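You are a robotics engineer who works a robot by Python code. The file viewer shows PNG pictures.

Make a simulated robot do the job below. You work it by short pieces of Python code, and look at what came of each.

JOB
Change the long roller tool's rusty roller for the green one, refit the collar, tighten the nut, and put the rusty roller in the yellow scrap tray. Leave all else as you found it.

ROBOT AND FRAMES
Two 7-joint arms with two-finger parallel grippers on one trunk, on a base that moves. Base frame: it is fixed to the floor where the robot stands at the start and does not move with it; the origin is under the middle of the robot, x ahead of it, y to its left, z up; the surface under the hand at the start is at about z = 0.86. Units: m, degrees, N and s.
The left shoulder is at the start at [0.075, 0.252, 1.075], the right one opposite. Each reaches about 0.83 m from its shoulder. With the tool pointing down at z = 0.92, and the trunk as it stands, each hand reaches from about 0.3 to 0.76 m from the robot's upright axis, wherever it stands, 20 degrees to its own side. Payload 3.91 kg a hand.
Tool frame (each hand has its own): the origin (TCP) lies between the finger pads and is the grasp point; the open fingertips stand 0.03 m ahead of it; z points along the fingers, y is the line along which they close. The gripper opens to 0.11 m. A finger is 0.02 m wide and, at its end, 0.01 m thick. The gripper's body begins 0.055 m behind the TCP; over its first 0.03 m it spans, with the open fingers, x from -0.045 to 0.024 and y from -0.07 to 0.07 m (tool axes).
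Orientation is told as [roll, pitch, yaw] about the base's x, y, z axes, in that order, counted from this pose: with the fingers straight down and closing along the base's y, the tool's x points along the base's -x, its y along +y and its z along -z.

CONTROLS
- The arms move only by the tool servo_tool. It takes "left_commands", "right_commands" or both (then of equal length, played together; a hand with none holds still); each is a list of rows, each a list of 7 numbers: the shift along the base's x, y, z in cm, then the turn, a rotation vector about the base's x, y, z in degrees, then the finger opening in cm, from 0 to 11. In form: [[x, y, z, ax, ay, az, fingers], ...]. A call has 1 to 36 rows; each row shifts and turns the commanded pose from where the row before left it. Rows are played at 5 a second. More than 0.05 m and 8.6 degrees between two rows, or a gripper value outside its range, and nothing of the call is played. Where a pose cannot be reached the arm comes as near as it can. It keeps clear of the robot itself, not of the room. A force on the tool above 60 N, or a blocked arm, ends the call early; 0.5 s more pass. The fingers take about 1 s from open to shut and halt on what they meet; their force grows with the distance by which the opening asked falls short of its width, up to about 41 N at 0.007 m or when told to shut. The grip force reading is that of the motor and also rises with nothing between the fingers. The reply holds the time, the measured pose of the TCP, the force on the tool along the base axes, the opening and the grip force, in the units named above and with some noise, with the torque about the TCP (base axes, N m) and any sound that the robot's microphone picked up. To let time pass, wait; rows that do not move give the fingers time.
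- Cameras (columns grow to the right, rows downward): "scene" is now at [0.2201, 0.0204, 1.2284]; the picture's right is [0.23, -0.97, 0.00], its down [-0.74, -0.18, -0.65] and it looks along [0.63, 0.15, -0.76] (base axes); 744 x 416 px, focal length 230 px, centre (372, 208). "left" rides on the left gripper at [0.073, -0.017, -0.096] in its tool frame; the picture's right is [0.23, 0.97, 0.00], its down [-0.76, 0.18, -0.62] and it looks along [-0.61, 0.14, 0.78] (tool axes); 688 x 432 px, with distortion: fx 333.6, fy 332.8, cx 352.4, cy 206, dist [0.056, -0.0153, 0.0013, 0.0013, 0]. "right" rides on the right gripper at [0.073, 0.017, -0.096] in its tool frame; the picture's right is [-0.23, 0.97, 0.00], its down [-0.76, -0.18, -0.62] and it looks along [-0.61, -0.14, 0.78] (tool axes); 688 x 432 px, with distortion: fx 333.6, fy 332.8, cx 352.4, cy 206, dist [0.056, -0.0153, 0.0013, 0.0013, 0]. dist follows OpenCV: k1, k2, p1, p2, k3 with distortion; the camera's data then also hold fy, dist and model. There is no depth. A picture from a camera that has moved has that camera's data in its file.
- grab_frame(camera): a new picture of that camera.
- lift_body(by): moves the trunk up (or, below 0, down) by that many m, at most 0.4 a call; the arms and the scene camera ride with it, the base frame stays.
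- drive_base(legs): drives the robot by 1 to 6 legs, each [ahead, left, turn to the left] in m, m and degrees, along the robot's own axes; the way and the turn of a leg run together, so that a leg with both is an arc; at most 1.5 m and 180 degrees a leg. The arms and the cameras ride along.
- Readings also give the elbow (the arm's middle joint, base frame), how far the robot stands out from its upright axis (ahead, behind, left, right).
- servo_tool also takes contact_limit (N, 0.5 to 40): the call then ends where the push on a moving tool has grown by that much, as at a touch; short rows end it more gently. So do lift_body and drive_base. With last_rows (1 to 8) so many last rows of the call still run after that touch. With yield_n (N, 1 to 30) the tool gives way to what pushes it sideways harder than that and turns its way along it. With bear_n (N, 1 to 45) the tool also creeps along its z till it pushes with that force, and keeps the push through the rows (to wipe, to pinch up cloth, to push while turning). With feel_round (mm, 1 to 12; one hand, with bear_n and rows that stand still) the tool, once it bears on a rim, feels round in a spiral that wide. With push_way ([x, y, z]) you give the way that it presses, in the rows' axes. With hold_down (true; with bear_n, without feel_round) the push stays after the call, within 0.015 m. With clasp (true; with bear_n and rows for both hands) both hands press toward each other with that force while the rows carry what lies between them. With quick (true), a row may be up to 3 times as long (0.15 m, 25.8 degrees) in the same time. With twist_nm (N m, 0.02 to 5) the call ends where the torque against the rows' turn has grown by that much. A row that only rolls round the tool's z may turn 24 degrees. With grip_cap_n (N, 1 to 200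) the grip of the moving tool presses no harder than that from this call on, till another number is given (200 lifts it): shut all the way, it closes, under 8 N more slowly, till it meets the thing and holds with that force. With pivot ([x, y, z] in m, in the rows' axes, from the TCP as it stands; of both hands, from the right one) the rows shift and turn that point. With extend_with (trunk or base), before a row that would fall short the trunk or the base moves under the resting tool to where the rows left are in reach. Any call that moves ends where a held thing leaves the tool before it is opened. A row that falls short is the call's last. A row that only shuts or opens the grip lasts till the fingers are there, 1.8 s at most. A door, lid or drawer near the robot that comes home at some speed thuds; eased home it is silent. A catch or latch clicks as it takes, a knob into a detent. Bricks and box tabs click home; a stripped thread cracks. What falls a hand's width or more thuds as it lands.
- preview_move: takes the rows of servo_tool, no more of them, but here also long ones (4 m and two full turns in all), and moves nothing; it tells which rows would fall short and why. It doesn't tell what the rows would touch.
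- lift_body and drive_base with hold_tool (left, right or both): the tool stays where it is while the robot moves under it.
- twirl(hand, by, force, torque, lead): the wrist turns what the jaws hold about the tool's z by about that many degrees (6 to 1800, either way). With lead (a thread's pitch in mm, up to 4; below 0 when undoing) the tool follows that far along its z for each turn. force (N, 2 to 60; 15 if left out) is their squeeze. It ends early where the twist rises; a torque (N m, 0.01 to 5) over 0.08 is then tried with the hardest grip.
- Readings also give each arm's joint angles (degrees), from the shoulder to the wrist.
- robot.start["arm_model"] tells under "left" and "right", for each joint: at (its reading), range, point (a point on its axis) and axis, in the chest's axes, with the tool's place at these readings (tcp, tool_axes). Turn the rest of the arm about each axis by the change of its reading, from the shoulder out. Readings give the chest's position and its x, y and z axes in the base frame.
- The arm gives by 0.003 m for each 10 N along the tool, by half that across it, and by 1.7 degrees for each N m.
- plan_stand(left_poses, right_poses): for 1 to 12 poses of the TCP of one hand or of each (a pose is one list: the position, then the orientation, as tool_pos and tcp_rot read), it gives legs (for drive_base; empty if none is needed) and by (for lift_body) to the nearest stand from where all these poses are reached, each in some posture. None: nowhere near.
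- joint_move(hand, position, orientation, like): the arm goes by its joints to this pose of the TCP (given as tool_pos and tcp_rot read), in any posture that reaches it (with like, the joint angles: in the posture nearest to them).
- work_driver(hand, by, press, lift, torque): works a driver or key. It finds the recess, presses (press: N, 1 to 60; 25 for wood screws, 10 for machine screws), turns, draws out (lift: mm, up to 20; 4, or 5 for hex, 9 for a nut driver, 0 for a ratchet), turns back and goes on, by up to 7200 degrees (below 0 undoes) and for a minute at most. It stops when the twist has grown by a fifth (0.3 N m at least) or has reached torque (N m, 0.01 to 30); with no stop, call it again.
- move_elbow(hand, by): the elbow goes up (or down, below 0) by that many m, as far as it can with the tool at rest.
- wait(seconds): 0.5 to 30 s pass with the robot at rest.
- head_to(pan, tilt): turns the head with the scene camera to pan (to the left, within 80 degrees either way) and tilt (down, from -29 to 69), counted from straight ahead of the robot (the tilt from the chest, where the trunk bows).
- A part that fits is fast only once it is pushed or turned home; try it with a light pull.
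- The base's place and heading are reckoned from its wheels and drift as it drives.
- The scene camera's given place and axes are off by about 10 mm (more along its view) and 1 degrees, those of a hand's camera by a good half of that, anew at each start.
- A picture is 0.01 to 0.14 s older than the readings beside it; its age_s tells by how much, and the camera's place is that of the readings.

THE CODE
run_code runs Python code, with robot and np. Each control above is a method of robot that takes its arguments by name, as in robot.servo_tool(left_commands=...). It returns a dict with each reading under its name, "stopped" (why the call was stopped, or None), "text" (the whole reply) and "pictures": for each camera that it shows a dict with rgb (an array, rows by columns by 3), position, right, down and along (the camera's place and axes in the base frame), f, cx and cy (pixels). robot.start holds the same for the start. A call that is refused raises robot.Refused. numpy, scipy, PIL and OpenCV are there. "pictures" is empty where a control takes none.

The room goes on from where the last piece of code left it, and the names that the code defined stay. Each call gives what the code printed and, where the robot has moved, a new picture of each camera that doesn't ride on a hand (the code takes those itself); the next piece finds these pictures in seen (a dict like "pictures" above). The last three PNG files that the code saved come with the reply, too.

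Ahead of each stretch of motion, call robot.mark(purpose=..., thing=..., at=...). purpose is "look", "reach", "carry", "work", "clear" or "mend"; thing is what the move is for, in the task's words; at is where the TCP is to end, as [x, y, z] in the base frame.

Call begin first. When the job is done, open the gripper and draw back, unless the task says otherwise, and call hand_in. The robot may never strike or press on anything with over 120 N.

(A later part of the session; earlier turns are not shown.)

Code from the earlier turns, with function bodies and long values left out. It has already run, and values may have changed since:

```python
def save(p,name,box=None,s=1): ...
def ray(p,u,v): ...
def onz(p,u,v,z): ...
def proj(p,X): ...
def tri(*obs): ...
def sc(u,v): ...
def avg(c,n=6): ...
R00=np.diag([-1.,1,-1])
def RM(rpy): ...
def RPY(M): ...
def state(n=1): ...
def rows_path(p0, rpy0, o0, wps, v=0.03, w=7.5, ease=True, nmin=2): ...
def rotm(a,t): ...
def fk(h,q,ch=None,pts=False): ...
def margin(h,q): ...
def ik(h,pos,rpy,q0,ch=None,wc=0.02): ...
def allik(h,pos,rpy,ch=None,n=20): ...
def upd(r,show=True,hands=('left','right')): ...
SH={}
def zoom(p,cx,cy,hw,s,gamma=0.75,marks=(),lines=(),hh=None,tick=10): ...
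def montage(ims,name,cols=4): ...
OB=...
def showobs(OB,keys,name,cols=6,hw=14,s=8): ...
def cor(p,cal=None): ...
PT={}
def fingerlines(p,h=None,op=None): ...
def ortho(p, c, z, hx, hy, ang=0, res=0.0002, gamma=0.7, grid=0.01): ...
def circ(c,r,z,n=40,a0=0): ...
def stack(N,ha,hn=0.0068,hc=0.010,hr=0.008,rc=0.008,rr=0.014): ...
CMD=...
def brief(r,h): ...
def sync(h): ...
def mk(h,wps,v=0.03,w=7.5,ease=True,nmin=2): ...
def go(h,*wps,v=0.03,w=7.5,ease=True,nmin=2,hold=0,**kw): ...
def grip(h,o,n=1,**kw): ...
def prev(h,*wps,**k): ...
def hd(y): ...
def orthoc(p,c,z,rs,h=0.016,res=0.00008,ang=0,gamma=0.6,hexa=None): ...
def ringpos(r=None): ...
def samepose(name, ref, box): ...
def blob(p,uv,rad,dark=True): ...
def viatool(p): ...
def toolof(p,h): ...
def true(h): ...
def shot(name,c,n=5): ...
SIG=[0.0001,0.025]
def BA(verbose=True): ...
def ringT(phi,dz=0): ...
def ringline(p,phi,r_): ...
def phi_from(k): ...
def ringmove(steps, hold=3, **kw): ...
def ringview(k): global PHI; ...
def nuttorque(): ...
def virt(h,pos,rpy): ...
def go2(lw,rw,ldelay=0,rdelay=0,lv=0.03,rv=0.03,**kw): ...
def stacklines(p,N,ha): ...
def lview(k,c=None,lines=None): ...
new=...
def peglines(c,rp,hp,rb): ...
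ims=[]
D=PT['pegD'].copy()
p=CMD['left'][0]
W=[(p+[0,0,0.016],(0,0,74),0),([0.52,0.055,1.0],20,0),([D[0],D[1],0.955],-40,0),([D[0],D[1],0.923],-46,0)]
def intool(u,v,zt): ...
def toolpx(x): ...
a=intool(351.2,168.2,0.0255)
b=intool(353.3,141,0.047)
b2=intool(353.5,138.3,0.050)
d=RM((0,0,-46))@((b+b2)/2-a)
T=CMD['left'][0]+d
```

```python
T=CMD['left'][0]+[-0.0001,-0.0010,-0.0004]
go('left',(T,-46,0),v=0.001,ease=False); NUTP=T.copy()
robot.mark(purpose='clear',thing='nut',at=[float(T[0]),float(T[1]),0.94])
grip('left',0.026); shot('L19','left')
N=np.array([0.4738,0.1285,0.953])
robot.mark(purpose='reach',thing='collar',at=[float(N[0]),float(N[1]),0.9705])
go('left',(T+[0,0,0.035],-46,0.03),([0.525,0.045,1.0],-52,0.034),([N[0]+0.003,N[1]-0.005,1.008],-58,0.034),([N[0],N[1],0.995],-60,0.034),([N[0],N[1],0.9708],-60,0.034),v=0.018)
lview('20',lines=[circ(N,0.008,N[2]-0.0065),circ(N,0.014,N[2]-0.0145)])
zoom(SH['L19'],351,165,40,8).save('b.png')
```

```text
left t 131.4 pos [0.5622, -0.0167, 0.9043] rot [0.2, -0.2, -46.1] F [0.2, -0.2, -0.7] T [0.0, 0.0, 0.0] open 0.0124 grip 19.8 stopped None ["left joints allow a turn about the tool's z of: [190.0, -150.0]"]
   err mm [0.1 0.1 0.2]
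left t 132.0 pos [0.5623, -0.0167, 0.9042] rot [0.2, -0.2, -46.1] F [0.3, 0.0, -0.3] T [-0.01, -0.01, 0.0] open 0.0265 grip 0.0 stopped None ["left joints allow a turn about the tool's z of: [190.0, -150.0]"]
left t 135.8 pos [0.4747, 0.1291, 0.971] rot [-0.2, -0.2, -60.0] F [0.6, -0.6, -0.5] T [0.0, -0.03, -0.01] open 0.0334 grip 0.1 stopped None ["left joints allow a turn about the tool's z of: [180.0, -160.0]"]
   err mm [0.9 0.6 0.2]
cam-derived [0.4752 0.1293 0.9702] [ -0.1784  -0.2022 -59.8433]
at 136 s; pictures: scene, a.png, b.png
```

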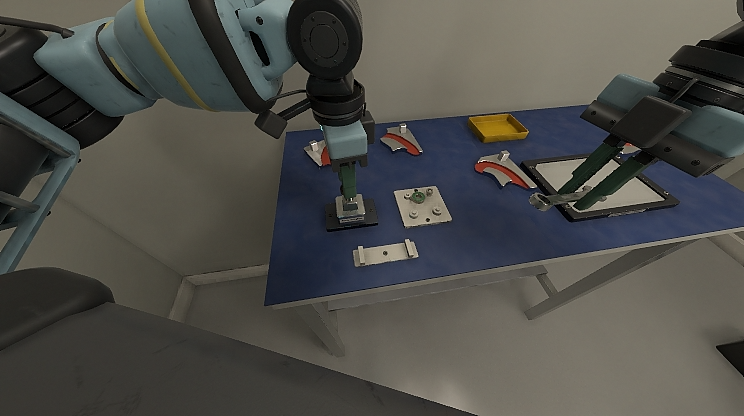

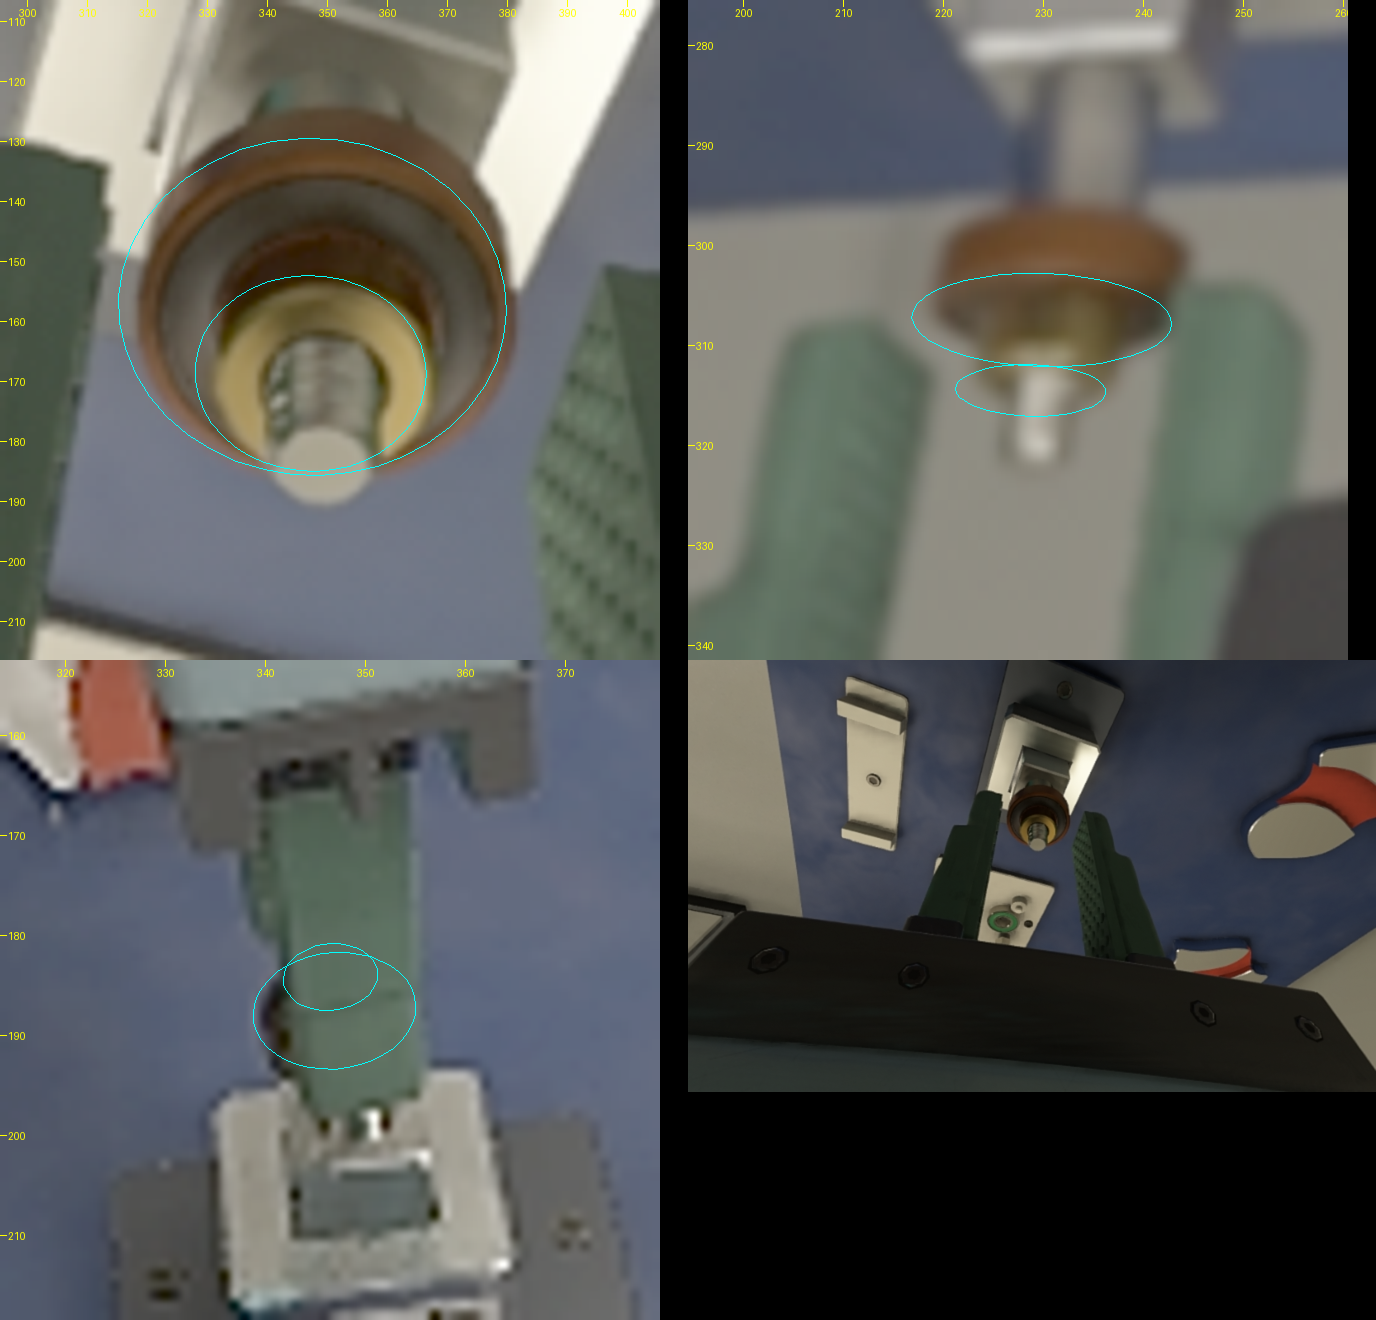

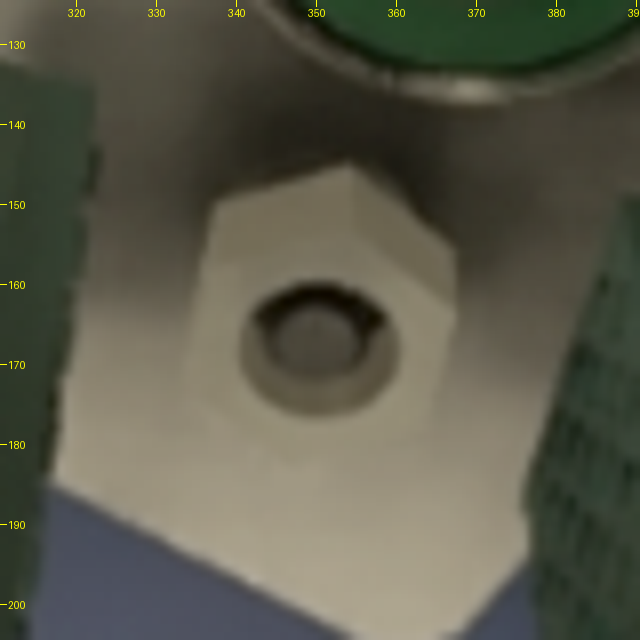

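```python
print(intool(349.7,170,0.0243),intool(350,158,0.0323),intool(349,184,0.0141))
grip('left',0.0)
shot('L21','left')
C=PT['pegC'].copy()
robot.mark(purpose='carry',thing='collar',at=[float(C[0]),float(C[1]),0.905])
go('left',([N[0],N[1],0.994],-60,0),v=0.004)
lview('22')
zoom(SH['L21'],351,165,40,8).save('b.png')
```

```text
[-0.0003 -0.0004  0.0243] [ 0.0007 -0.0006  0.0323] [-0.0004 -0.0006  0.0141]
left t 137.0 pos [0.4727, 0.1305, 0.9716] rot [-0.2, -0.1, -60.0] F [-0.5, -0.3, 0.1] T [-0.01, -0.01, -0.02] open 0.0146 grip 18.6 stopped None ["left joints allow a turn about the tool's z of: [180.0, -160.0]"]
left t 139.0 pos [0.4739, 0.1278, 0.9962] rot [-0.2, -0.2, -60.0] F [1.3, -0.1, -0.3] T [-0.01, 0.01, 0.03] open 0.0146 grip 18.2 stopped None ["left joints allow a turn about the tool's z of: [180.0, -160.0]"]
   err mm [ 0.1 -0.7  2.2]
cam-derived [0.4744 0.1292 0.9952] [ -0.2505  -0.0797 -59.8987]
at 139 s; pictures: scene, a.png, b.png
```

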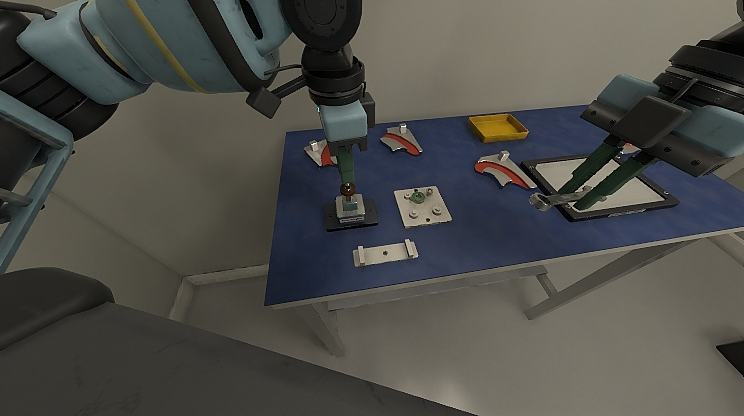

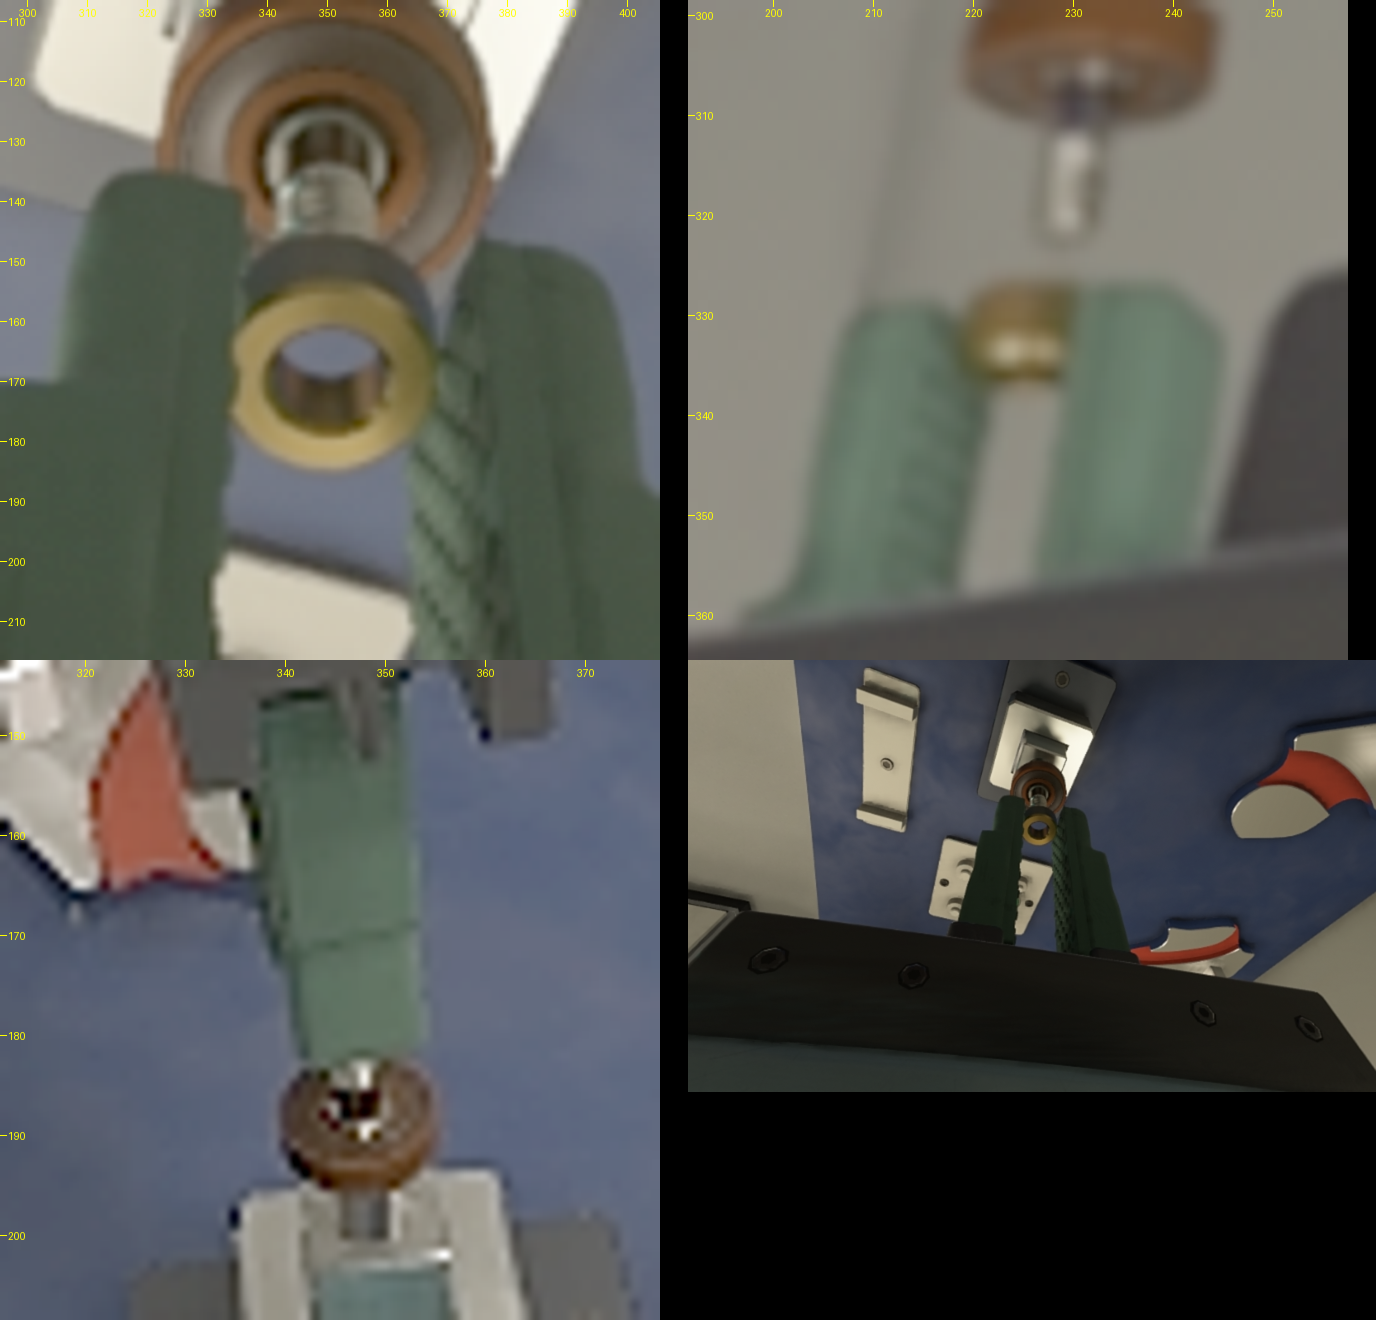

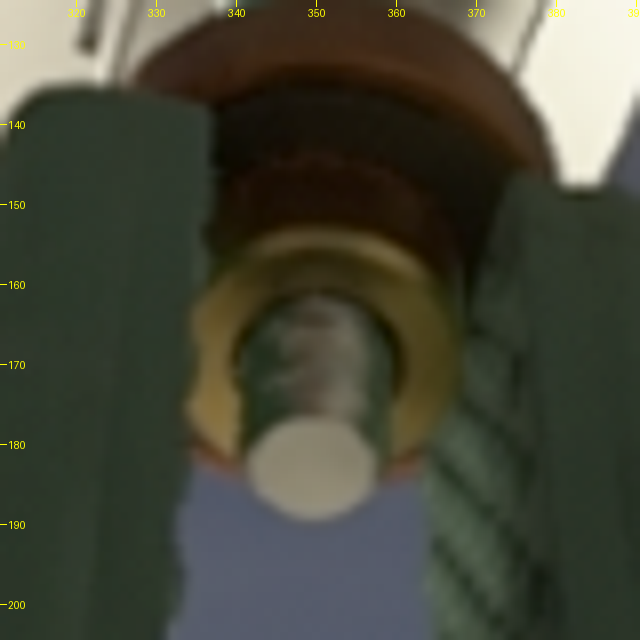

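```python
OFF=np.array([-0.0007,0.0004,0]); T=C+OFF
go('left',([0.505,0.085,0.998],-63,0),([T[0],T[1],0.955],-70,0),([T[0],T[1],0.925],-70,0),v=0.016)
lview('23',lines=[circ(C,0.0027,C[2])])
print(toolpx([[-0.0001,-0.0002,0.049],[-0.0001,-0.0002,0.052]]))
```

```text
left t 141.9 pos [0.5456, 0.0287, 0.9249] rot [-0.2, -0.2, -70.0] F [-0.9, 0.7, 0.3] T [0.0, 0.0, -0.03] open 0.0146 grip 18.4 stopped None ["left joints allow a turn about the tool's z of: [170.0, -170.0]"]
   err mm [ 2.3  1.2 -0.1]
cam-derived [0.5445 0.028  0.9242] [ -0.1854  -0.2231 -70.0557]
[[350.6463 141.6441]
 [350.6878 138.6996]]
at 142 s; pictures: scene, a.png
```

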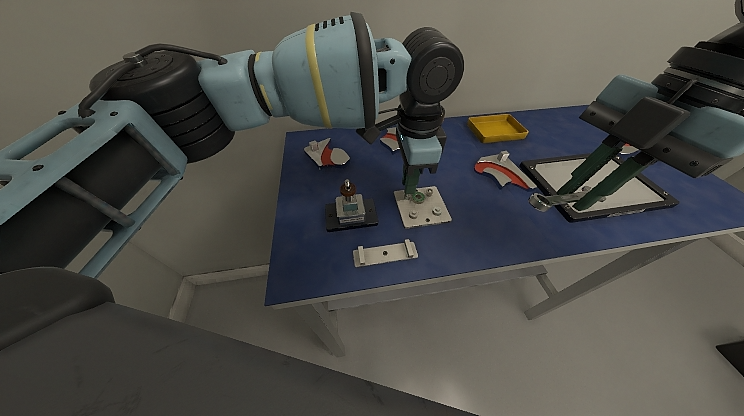

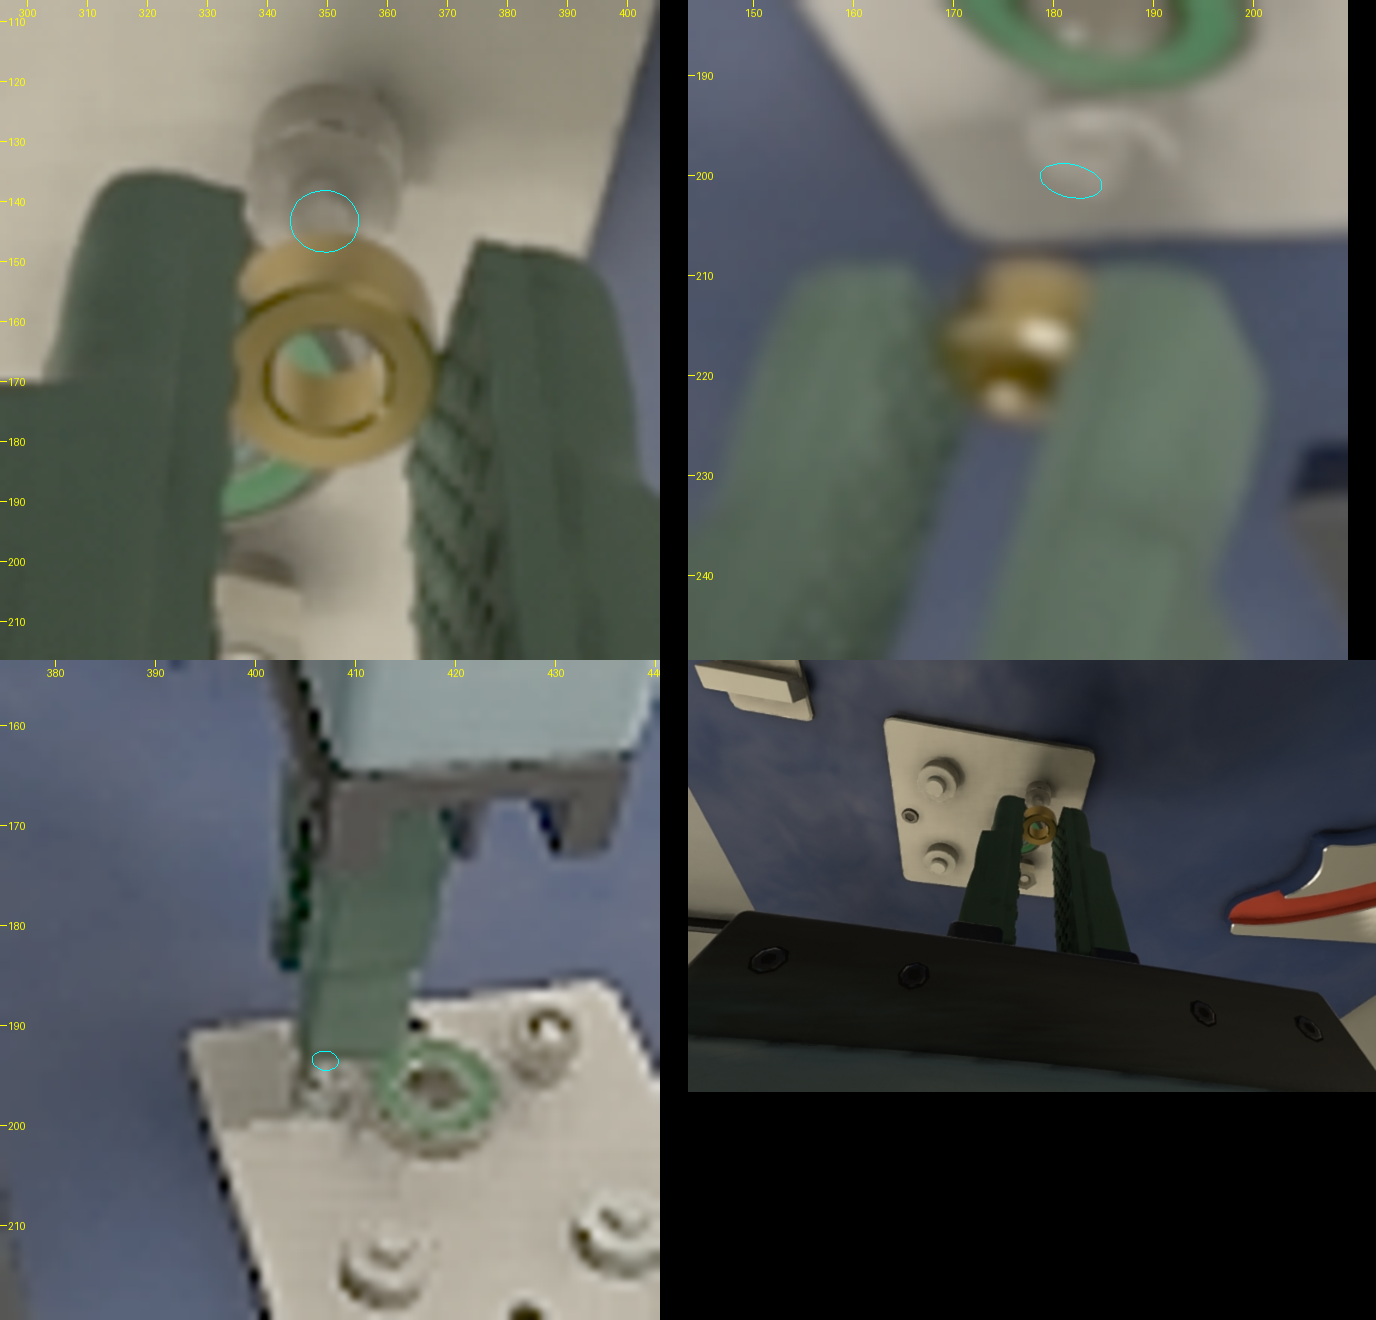

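```python
T=CMD['left'][0]+RM((0,0,-70))@np.array([0,-0.0005,0])
go('left',([T[0],T[1],0.913],-70,0),([T[0],T[1],0.9043],-70,0),v=0.002,ease=False,contact_limit=3)
lview('24')
```

```text
left t 145.0 pos [0.5431, 0.0289, 0.9059] rot [-0.1, -0.3, -70.0] F [0.4, 0.2, 0.0] T [-0.01, 0.0, -0.01] open 0.0146 grip 18.4 stopped stopped in row 11 (left hand): the force on the tool changed by as much as was asked; the commanded pose now lies on the row's line, as far along as the tool got ["left joints allow a turn about the tool's z of: [170.0, -170.0]", "stopped in row 11 (left hand): the force on the tool changed by as much as was asked; the commanded pose now lies on the row's line, as far along as the tool got"]
cam-derived [0.5437 0.0279 0.9049] [ -0.0384  -0.2122 -69.9418]
at 145 s; pictures: scene, a.png
```

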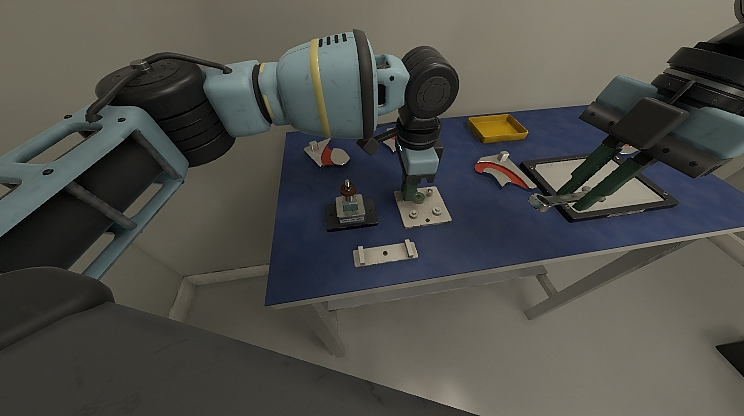

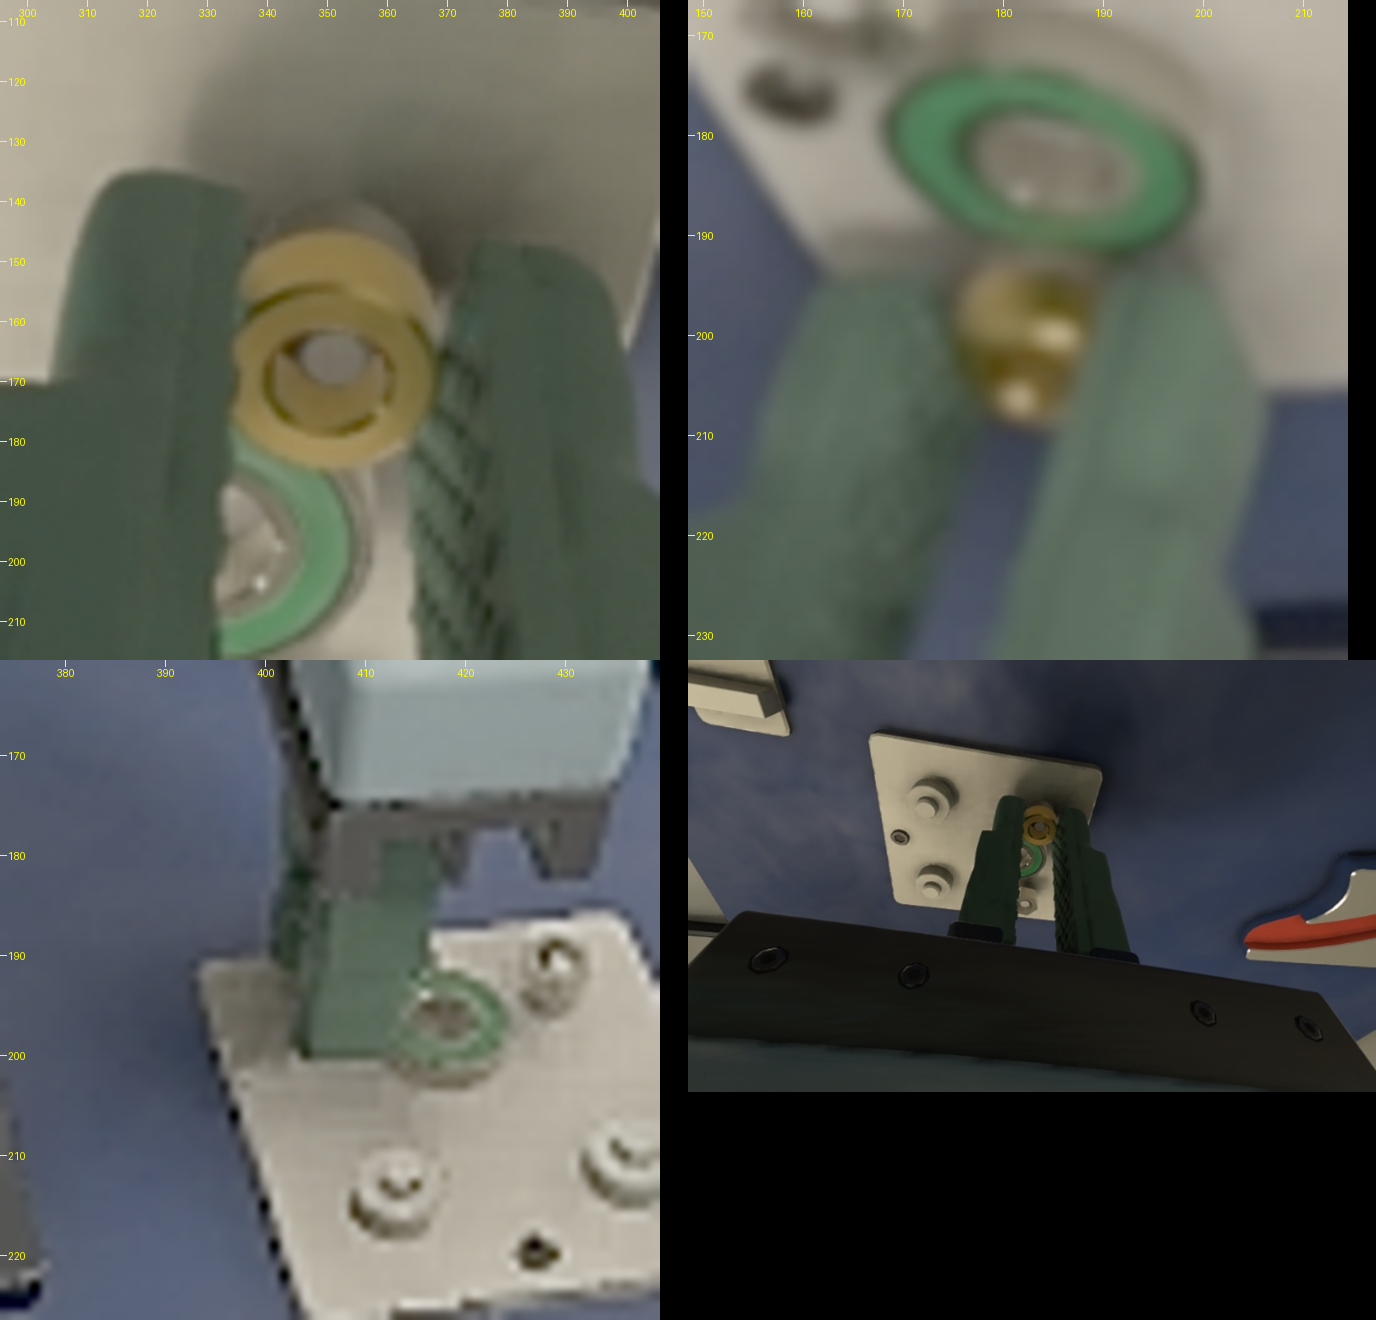

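```python
CMD['left']=[np.array([T[0],T[1],0.9054]),np.array([0,0,-70.]),0]; COLP=CMD['left'][0].copy()
robot.mark(purpose='clear',thing='collar',at=[float(T[0]),float(T[1]),0.94])
grip('left',0.028); shot('L25','left')
robot.mark(purpose='reach',thing='rusty roller',at=[float(N[0]),float(N[1]),0.961])
go('left',(COLP+[0,0,0.035],-70,0.034),([0.52,0.06,1.0],-68,0.044),([N[0]+0.003,N[1]-0.005,1.006],-66,0.044),([N[0],N[1],0.992],-66,0.044),([N[0],N[1],0.961],-66,0.044),v=0.018)
lview('26',lines=[circ(N,0.0135,N[2]-0.0145)])
zoom(SH['L25'],351,165,40,8).save('b.png')
print(toolpx([[0,0,0.0225],[0,0,0.0043]]))
```

```text
left t 145.5 pos [0.5432, 0.0289, 0.9059] rot [-0.1, -0.3, -70.0] F [0.0, 0.1, -0.5] T [-0.04, -0.02, 0.01] open 0.0286 grip 0.0 stopped None ["left joints allow a turn about the tool's z of: [170.0, -170.0]"]
left t 148.9 pos [0.4729, 0.1287, 0.9617] rot [0.0, 0.1, -66.1] F [0.4, 0.6, -0.1] T [0.01, -0.01, -0.01] open 0.0444 grip 0.0 stopped None ["left joints allow a turn about the tool's z of: [180.0, -160.0]"]
   err mm [-0.9  0.2  0.7]
cam-derived [0.4735 0.129  0.9611] [  0.0378   0.0697 -66.256 ]
[[350.7467 171.8229]
 [350.4379 198.4301]]
at 149 s; pictures: scene, a.png, b.png
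```

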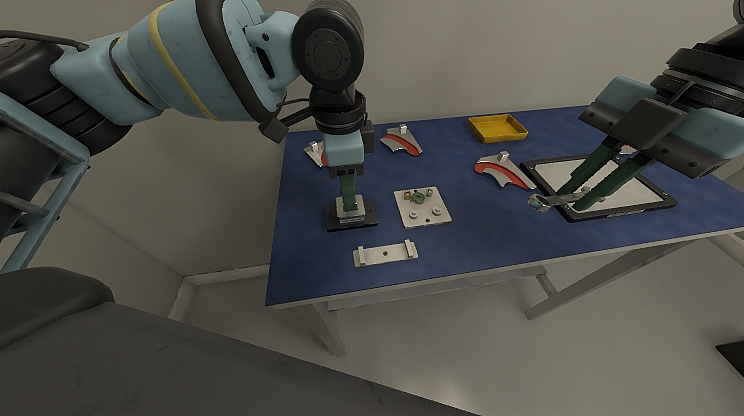

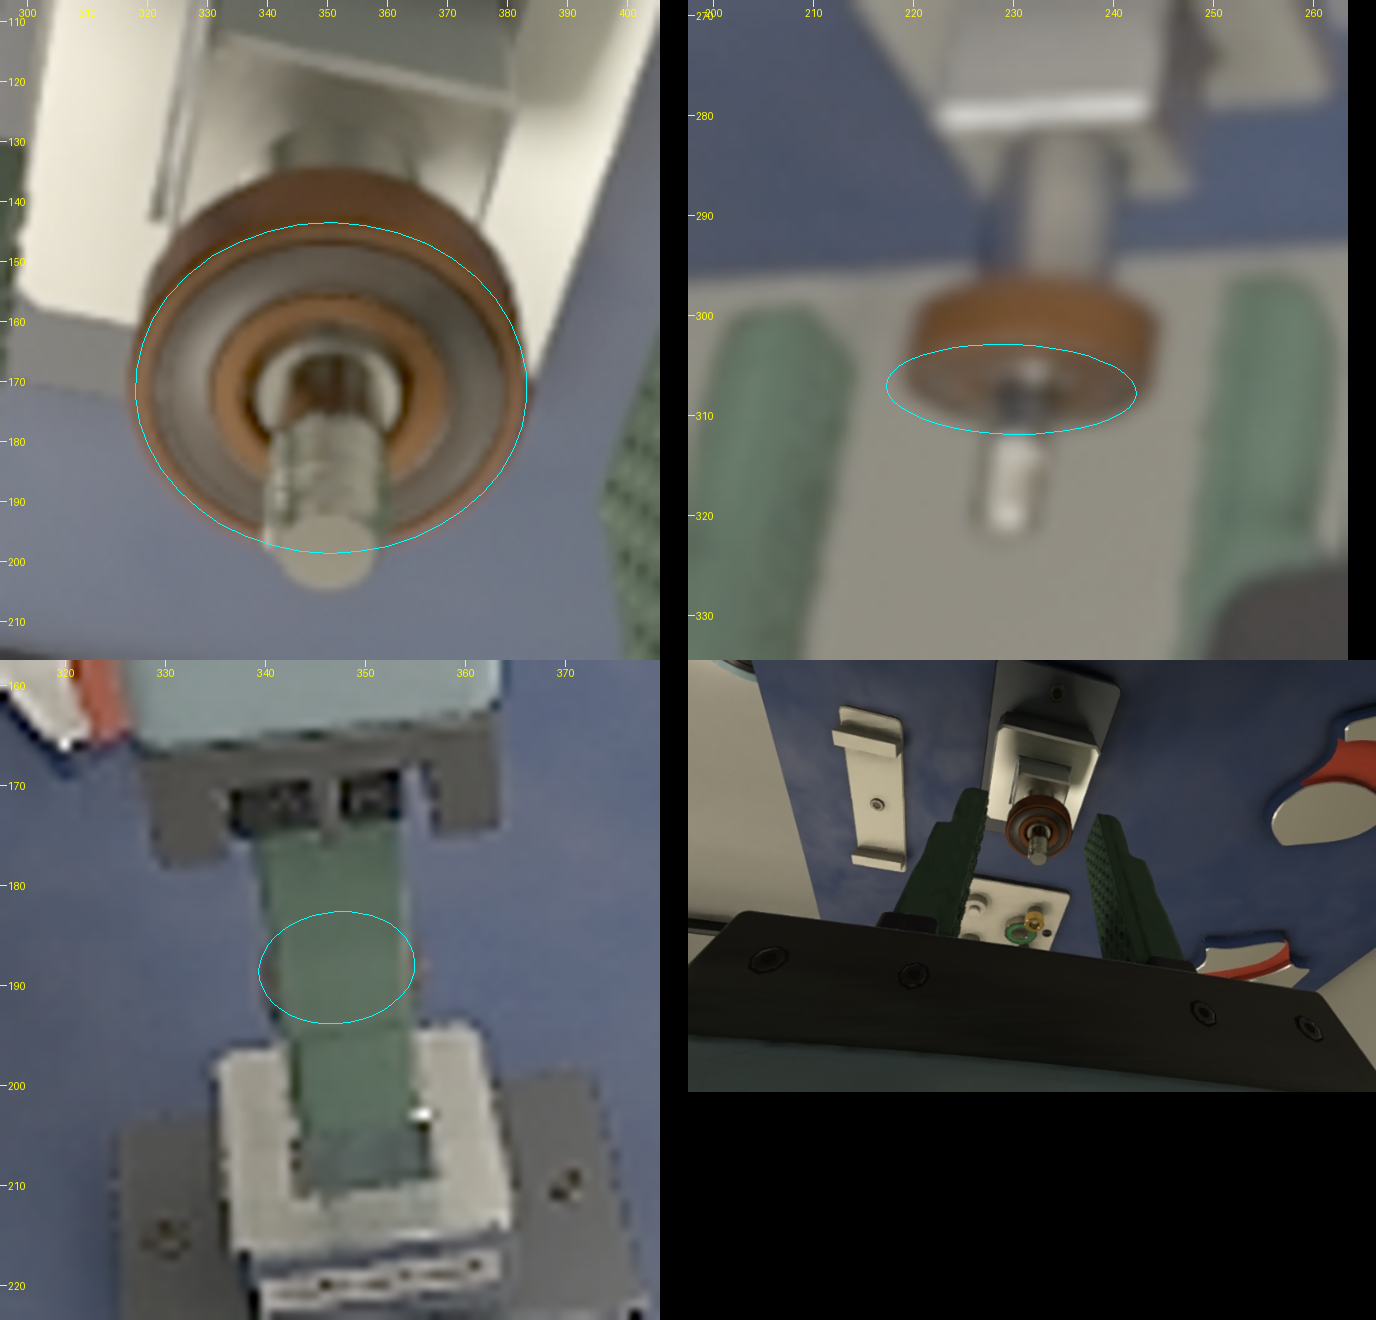

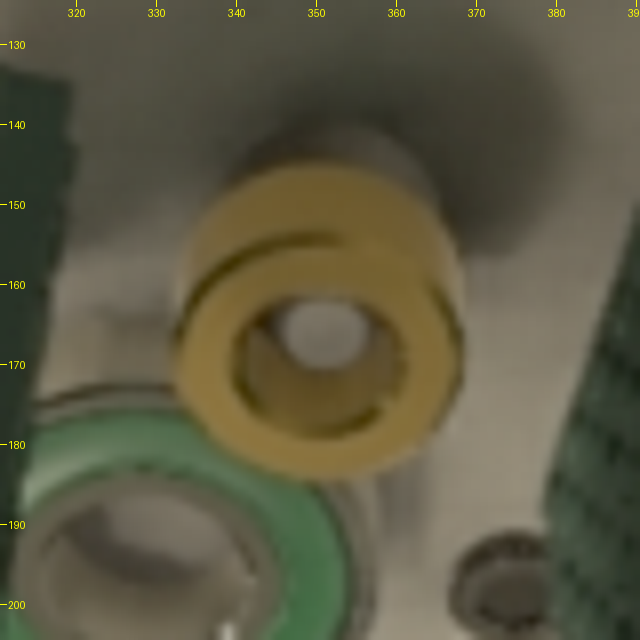

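```python
grip('left',0.0); shot('L27','left')
B=PT['pegB'].copy()
robot.mark(purpose='carry',thing='rusty roller',at=[float(B[0]),float(B[1]),0.903])
r=go('left',([N[0],N[1],0.994],-66,0),v=0.004,contact_limit=6)
lview('28')
```

```text
left t 149.9 pos [0.473, 0.1287, 0.9616] rot [0.0, 0.1, -66.1] F [-0.2, 0.7, 1.0] T [-0.02, 0.01, 0.0] open 0.027 grip 19.3 stopped None ["left joints allow a turn about the tool's z of: [180.0, -160.0]"]
left t 152.4 pos [0.4731, 0.1294, 0.995] rot [0.0, 0.1, -66.1] F [-0.5, 0.3, 0.3] T [-0.02, 0.02, 0.03] open 0.027 grip 18.6 stopped None ["left joints allow a turn about the tool's z of: [180.0, -180.0]"]
   err mm [-0.7  0.9  1. ]
cam-derived [0.4738 0.1282 0.9935] [ -0.0301   0.1113 -66.1632]
at 152 s; pictures: scene, a.png
```

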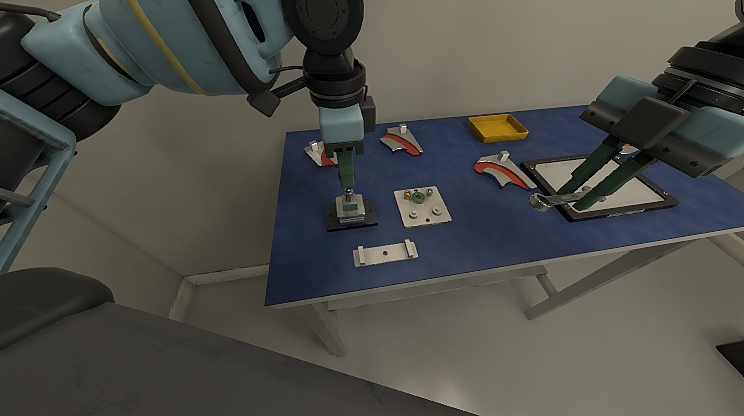

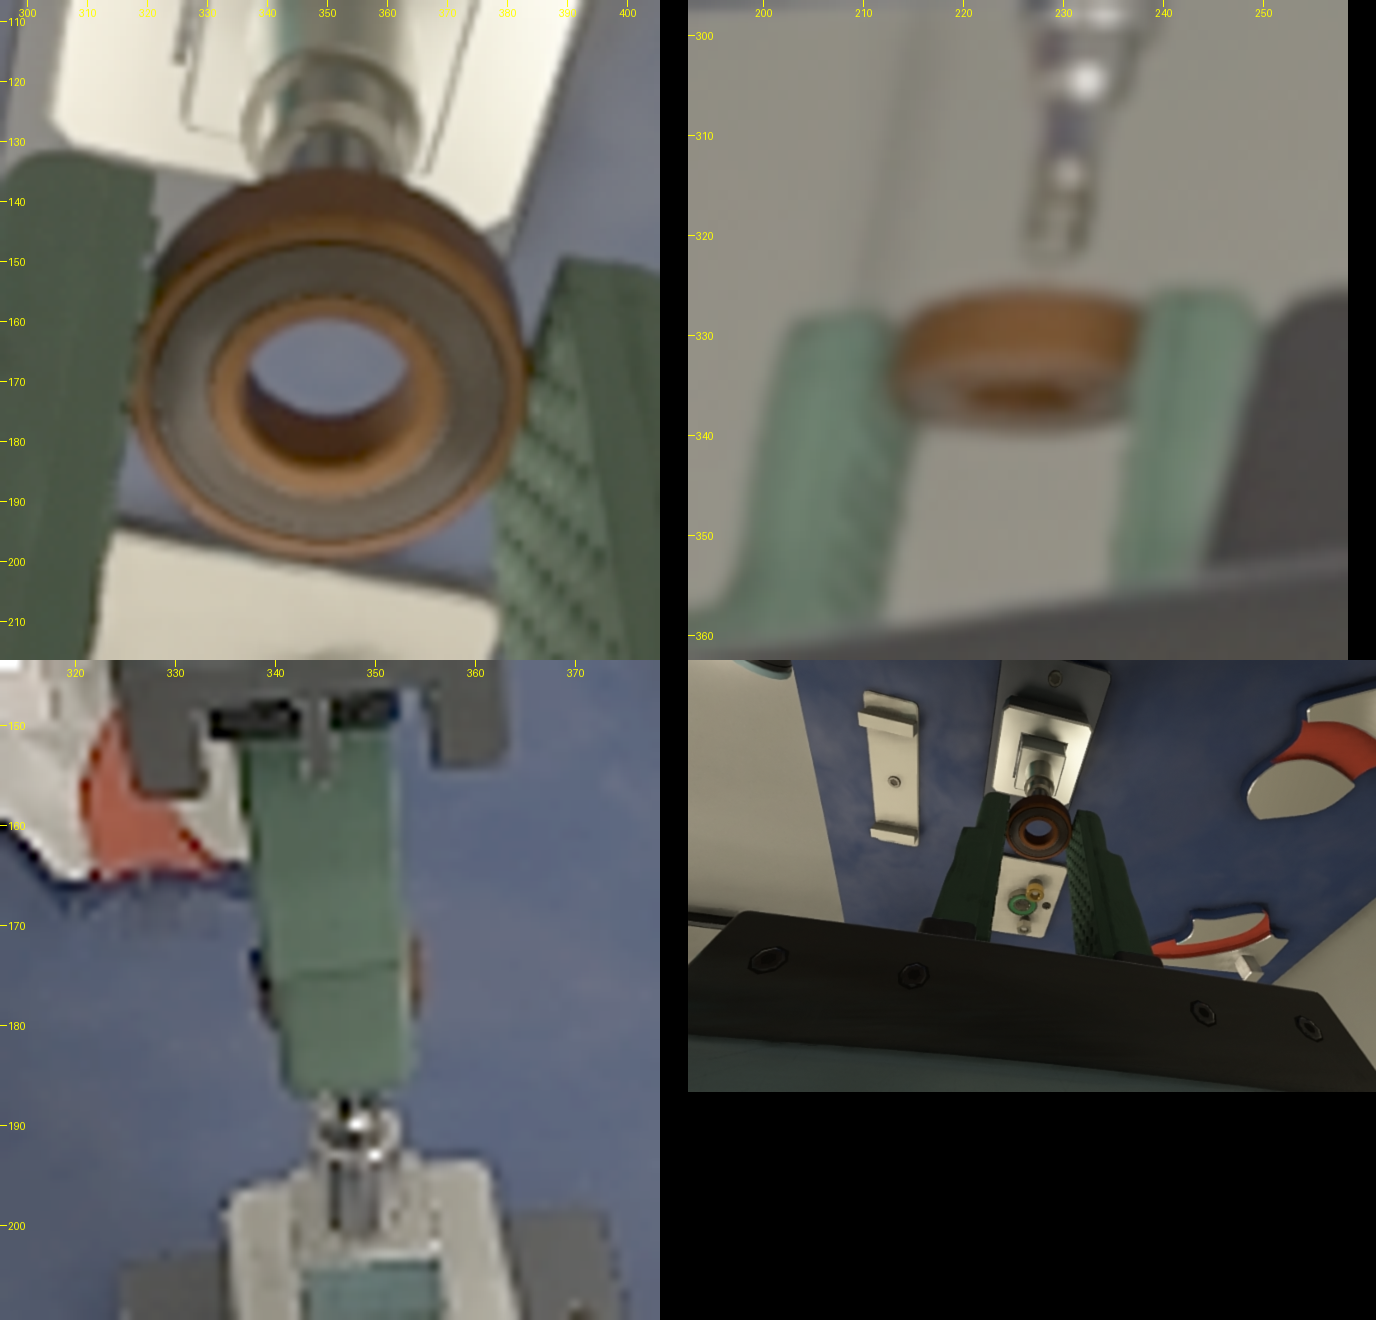

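```python
OFF=np.array([-0.0008,0.0004,0]); T=B+OFF
go('left',([0.488,0.08,0.997],-66,0),([T[0],T[1]+0.002,0.95],-66,0),([T[0],T[1],0.925],-66,0),([T[0],T[1],0.912],-66,0),v=0.018)
shot('L29','left'); zoom(SH['L29'],351,150,70,5,gamma=0.6,lines=[proj(cor(SH['L29']),circ(PT[k],.0043,PT[k][2])) for k in ['pegA','pegB']]).save('b.png')
go('left',([T[0],T[1],0.902],-66,0),v=0.002,ease=False,contact_limit=3)
lview('30')
```

```text
left t 155.7 pos [0.5164, -0.0359, 0.9132] rot [0.0, 0.2, -66.1] F [-0.5, 0.7, -0.3] T [0.0, 0.0, 0.03] open 0.027 grip 18.9 stopped None ["left joints allow a turn about the tool's z of: [180.0, -160.0]"]
   err mm [-1.7  0.2  1.2]
left t 157.1 pos [0.5159, -0.0349, 0.9037] rot [0.1, 0.1, -66.1] F [-0.2, 0.5, 1.3] T [-0.03, 0.02, 0.0] open 0.027 grip 18.8 stopped None ["left joints allow a turn about the tool's z of: [180.0, -160.0]"]
   err mm [-2.2  1.2  1.7]
cam-derived [ 0.5179 -0.0364  0.9033] [  0.1097   0.1588 -66.1315]
at 157 s; pictures: scene, b.png, a.png
```

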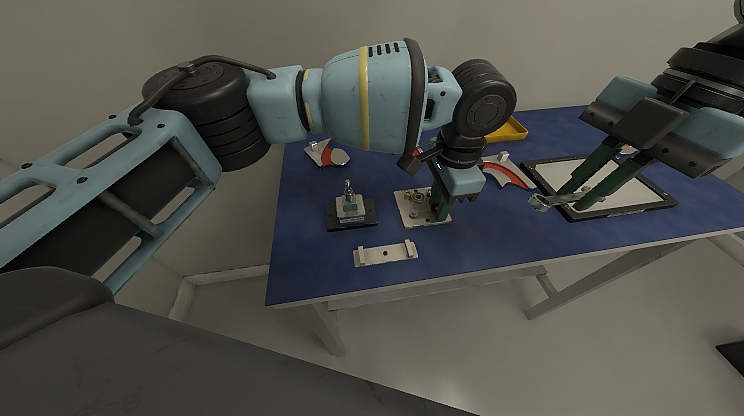

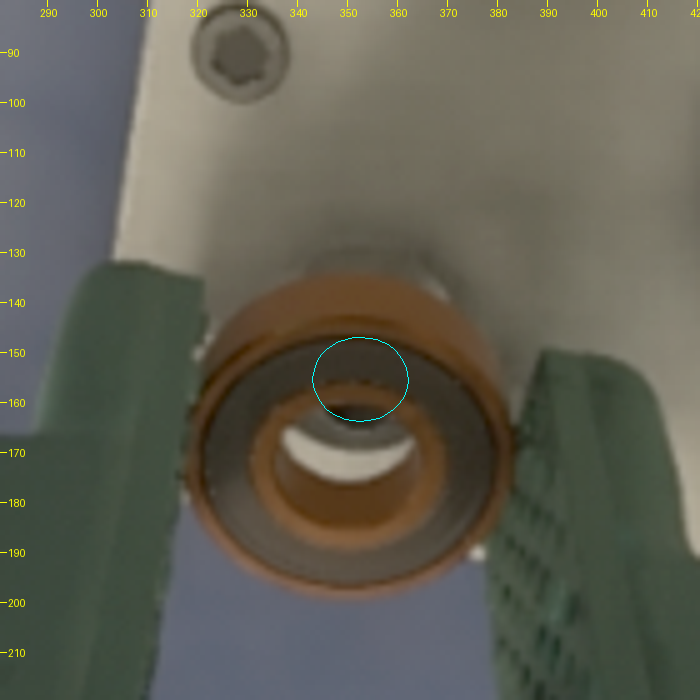

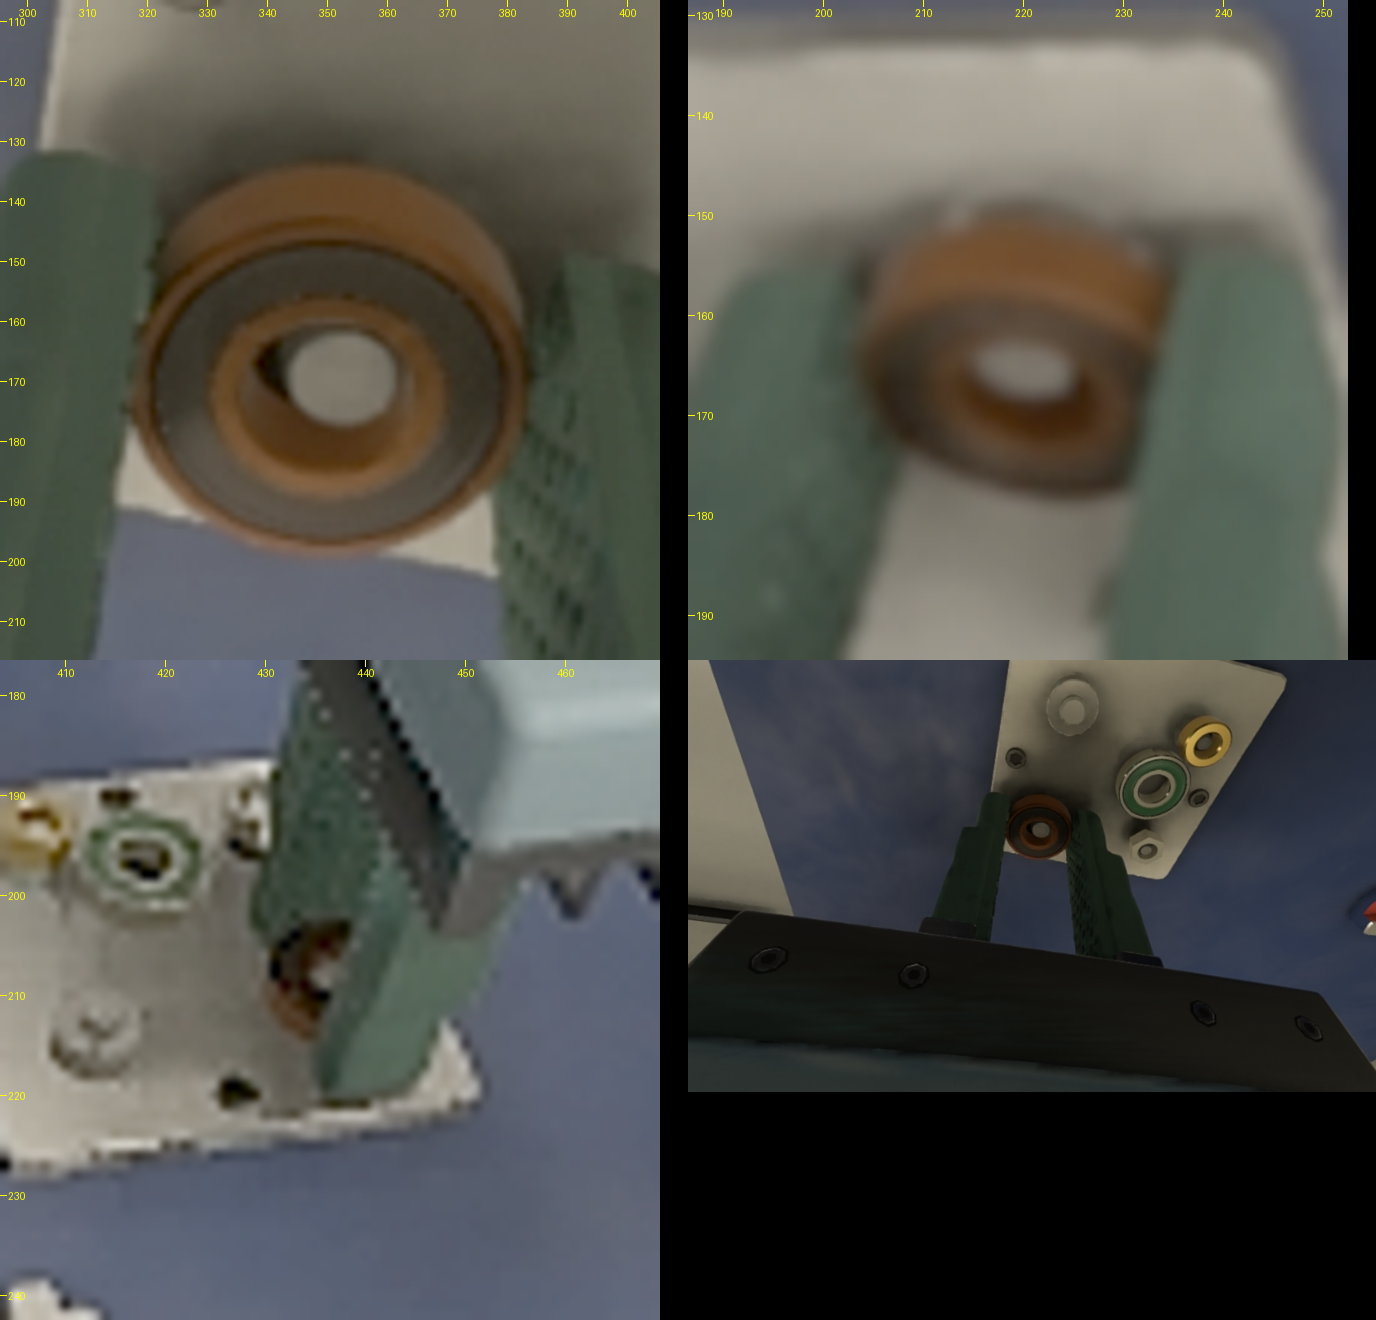

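```python
RUSTP=CMD['left'][0].copy()
robot.mark(purpose='clear',thing='rusty roller',at=[float(RUSTP[0]),float(RUSTP[1]),0.925])
grip('left',0.039)
Gr=PT['green']+[-0.0004,0.0004,0]
robot.mark(purpose='reach',thing='green roller',at=[float(Gr[0]),float(Gr[1]),0.8965])
go('left',(RUSTP+[0,0,0.02],-66,0.039),([0.531,-0.016,0.93],-66,0.039),([Gr[0],Gr[1],0.922],-66,0.039),([Gr[0],Gr[1],0.8975],-66,0.039),v=0.009)
lview('31',lines=[circ(PT['green'],0.0138,PT['green'][2])])
print(toolpx([[0,0,0.025]]))
```

```text
left t 157.8 pos [0.517, -0.0352, 0.9022] rot [0.1, 0.1, -66.1] F [-0.6, -0.5, -0.2] T [0.01, -0.01, -0.01] open 0.0391 grip 0.0 stopped None ["left joints allow a turn about the tool's z of: [180.0, -160.0]"]
left t 160.7 pos [0.544, 0.0041, 0.8977] rot [0.0, 0.1, -66.1] F [-0.2, -0.4, 1.6] T [-0.05, -0.02, 0.03] open 0.0391 grip 0.0 stopped None ["left joints allow a turn about the tool's z of: [170.0, -170.0]"]
   err mm [-1.1 -0.3  0.2]
cam-derived [0.5445 0.0044 0.8966] [  0.0335   0.1131 -66.2527]
[[350.7846 168.5881]]
at 161 s; pictures: scene, a.png
```

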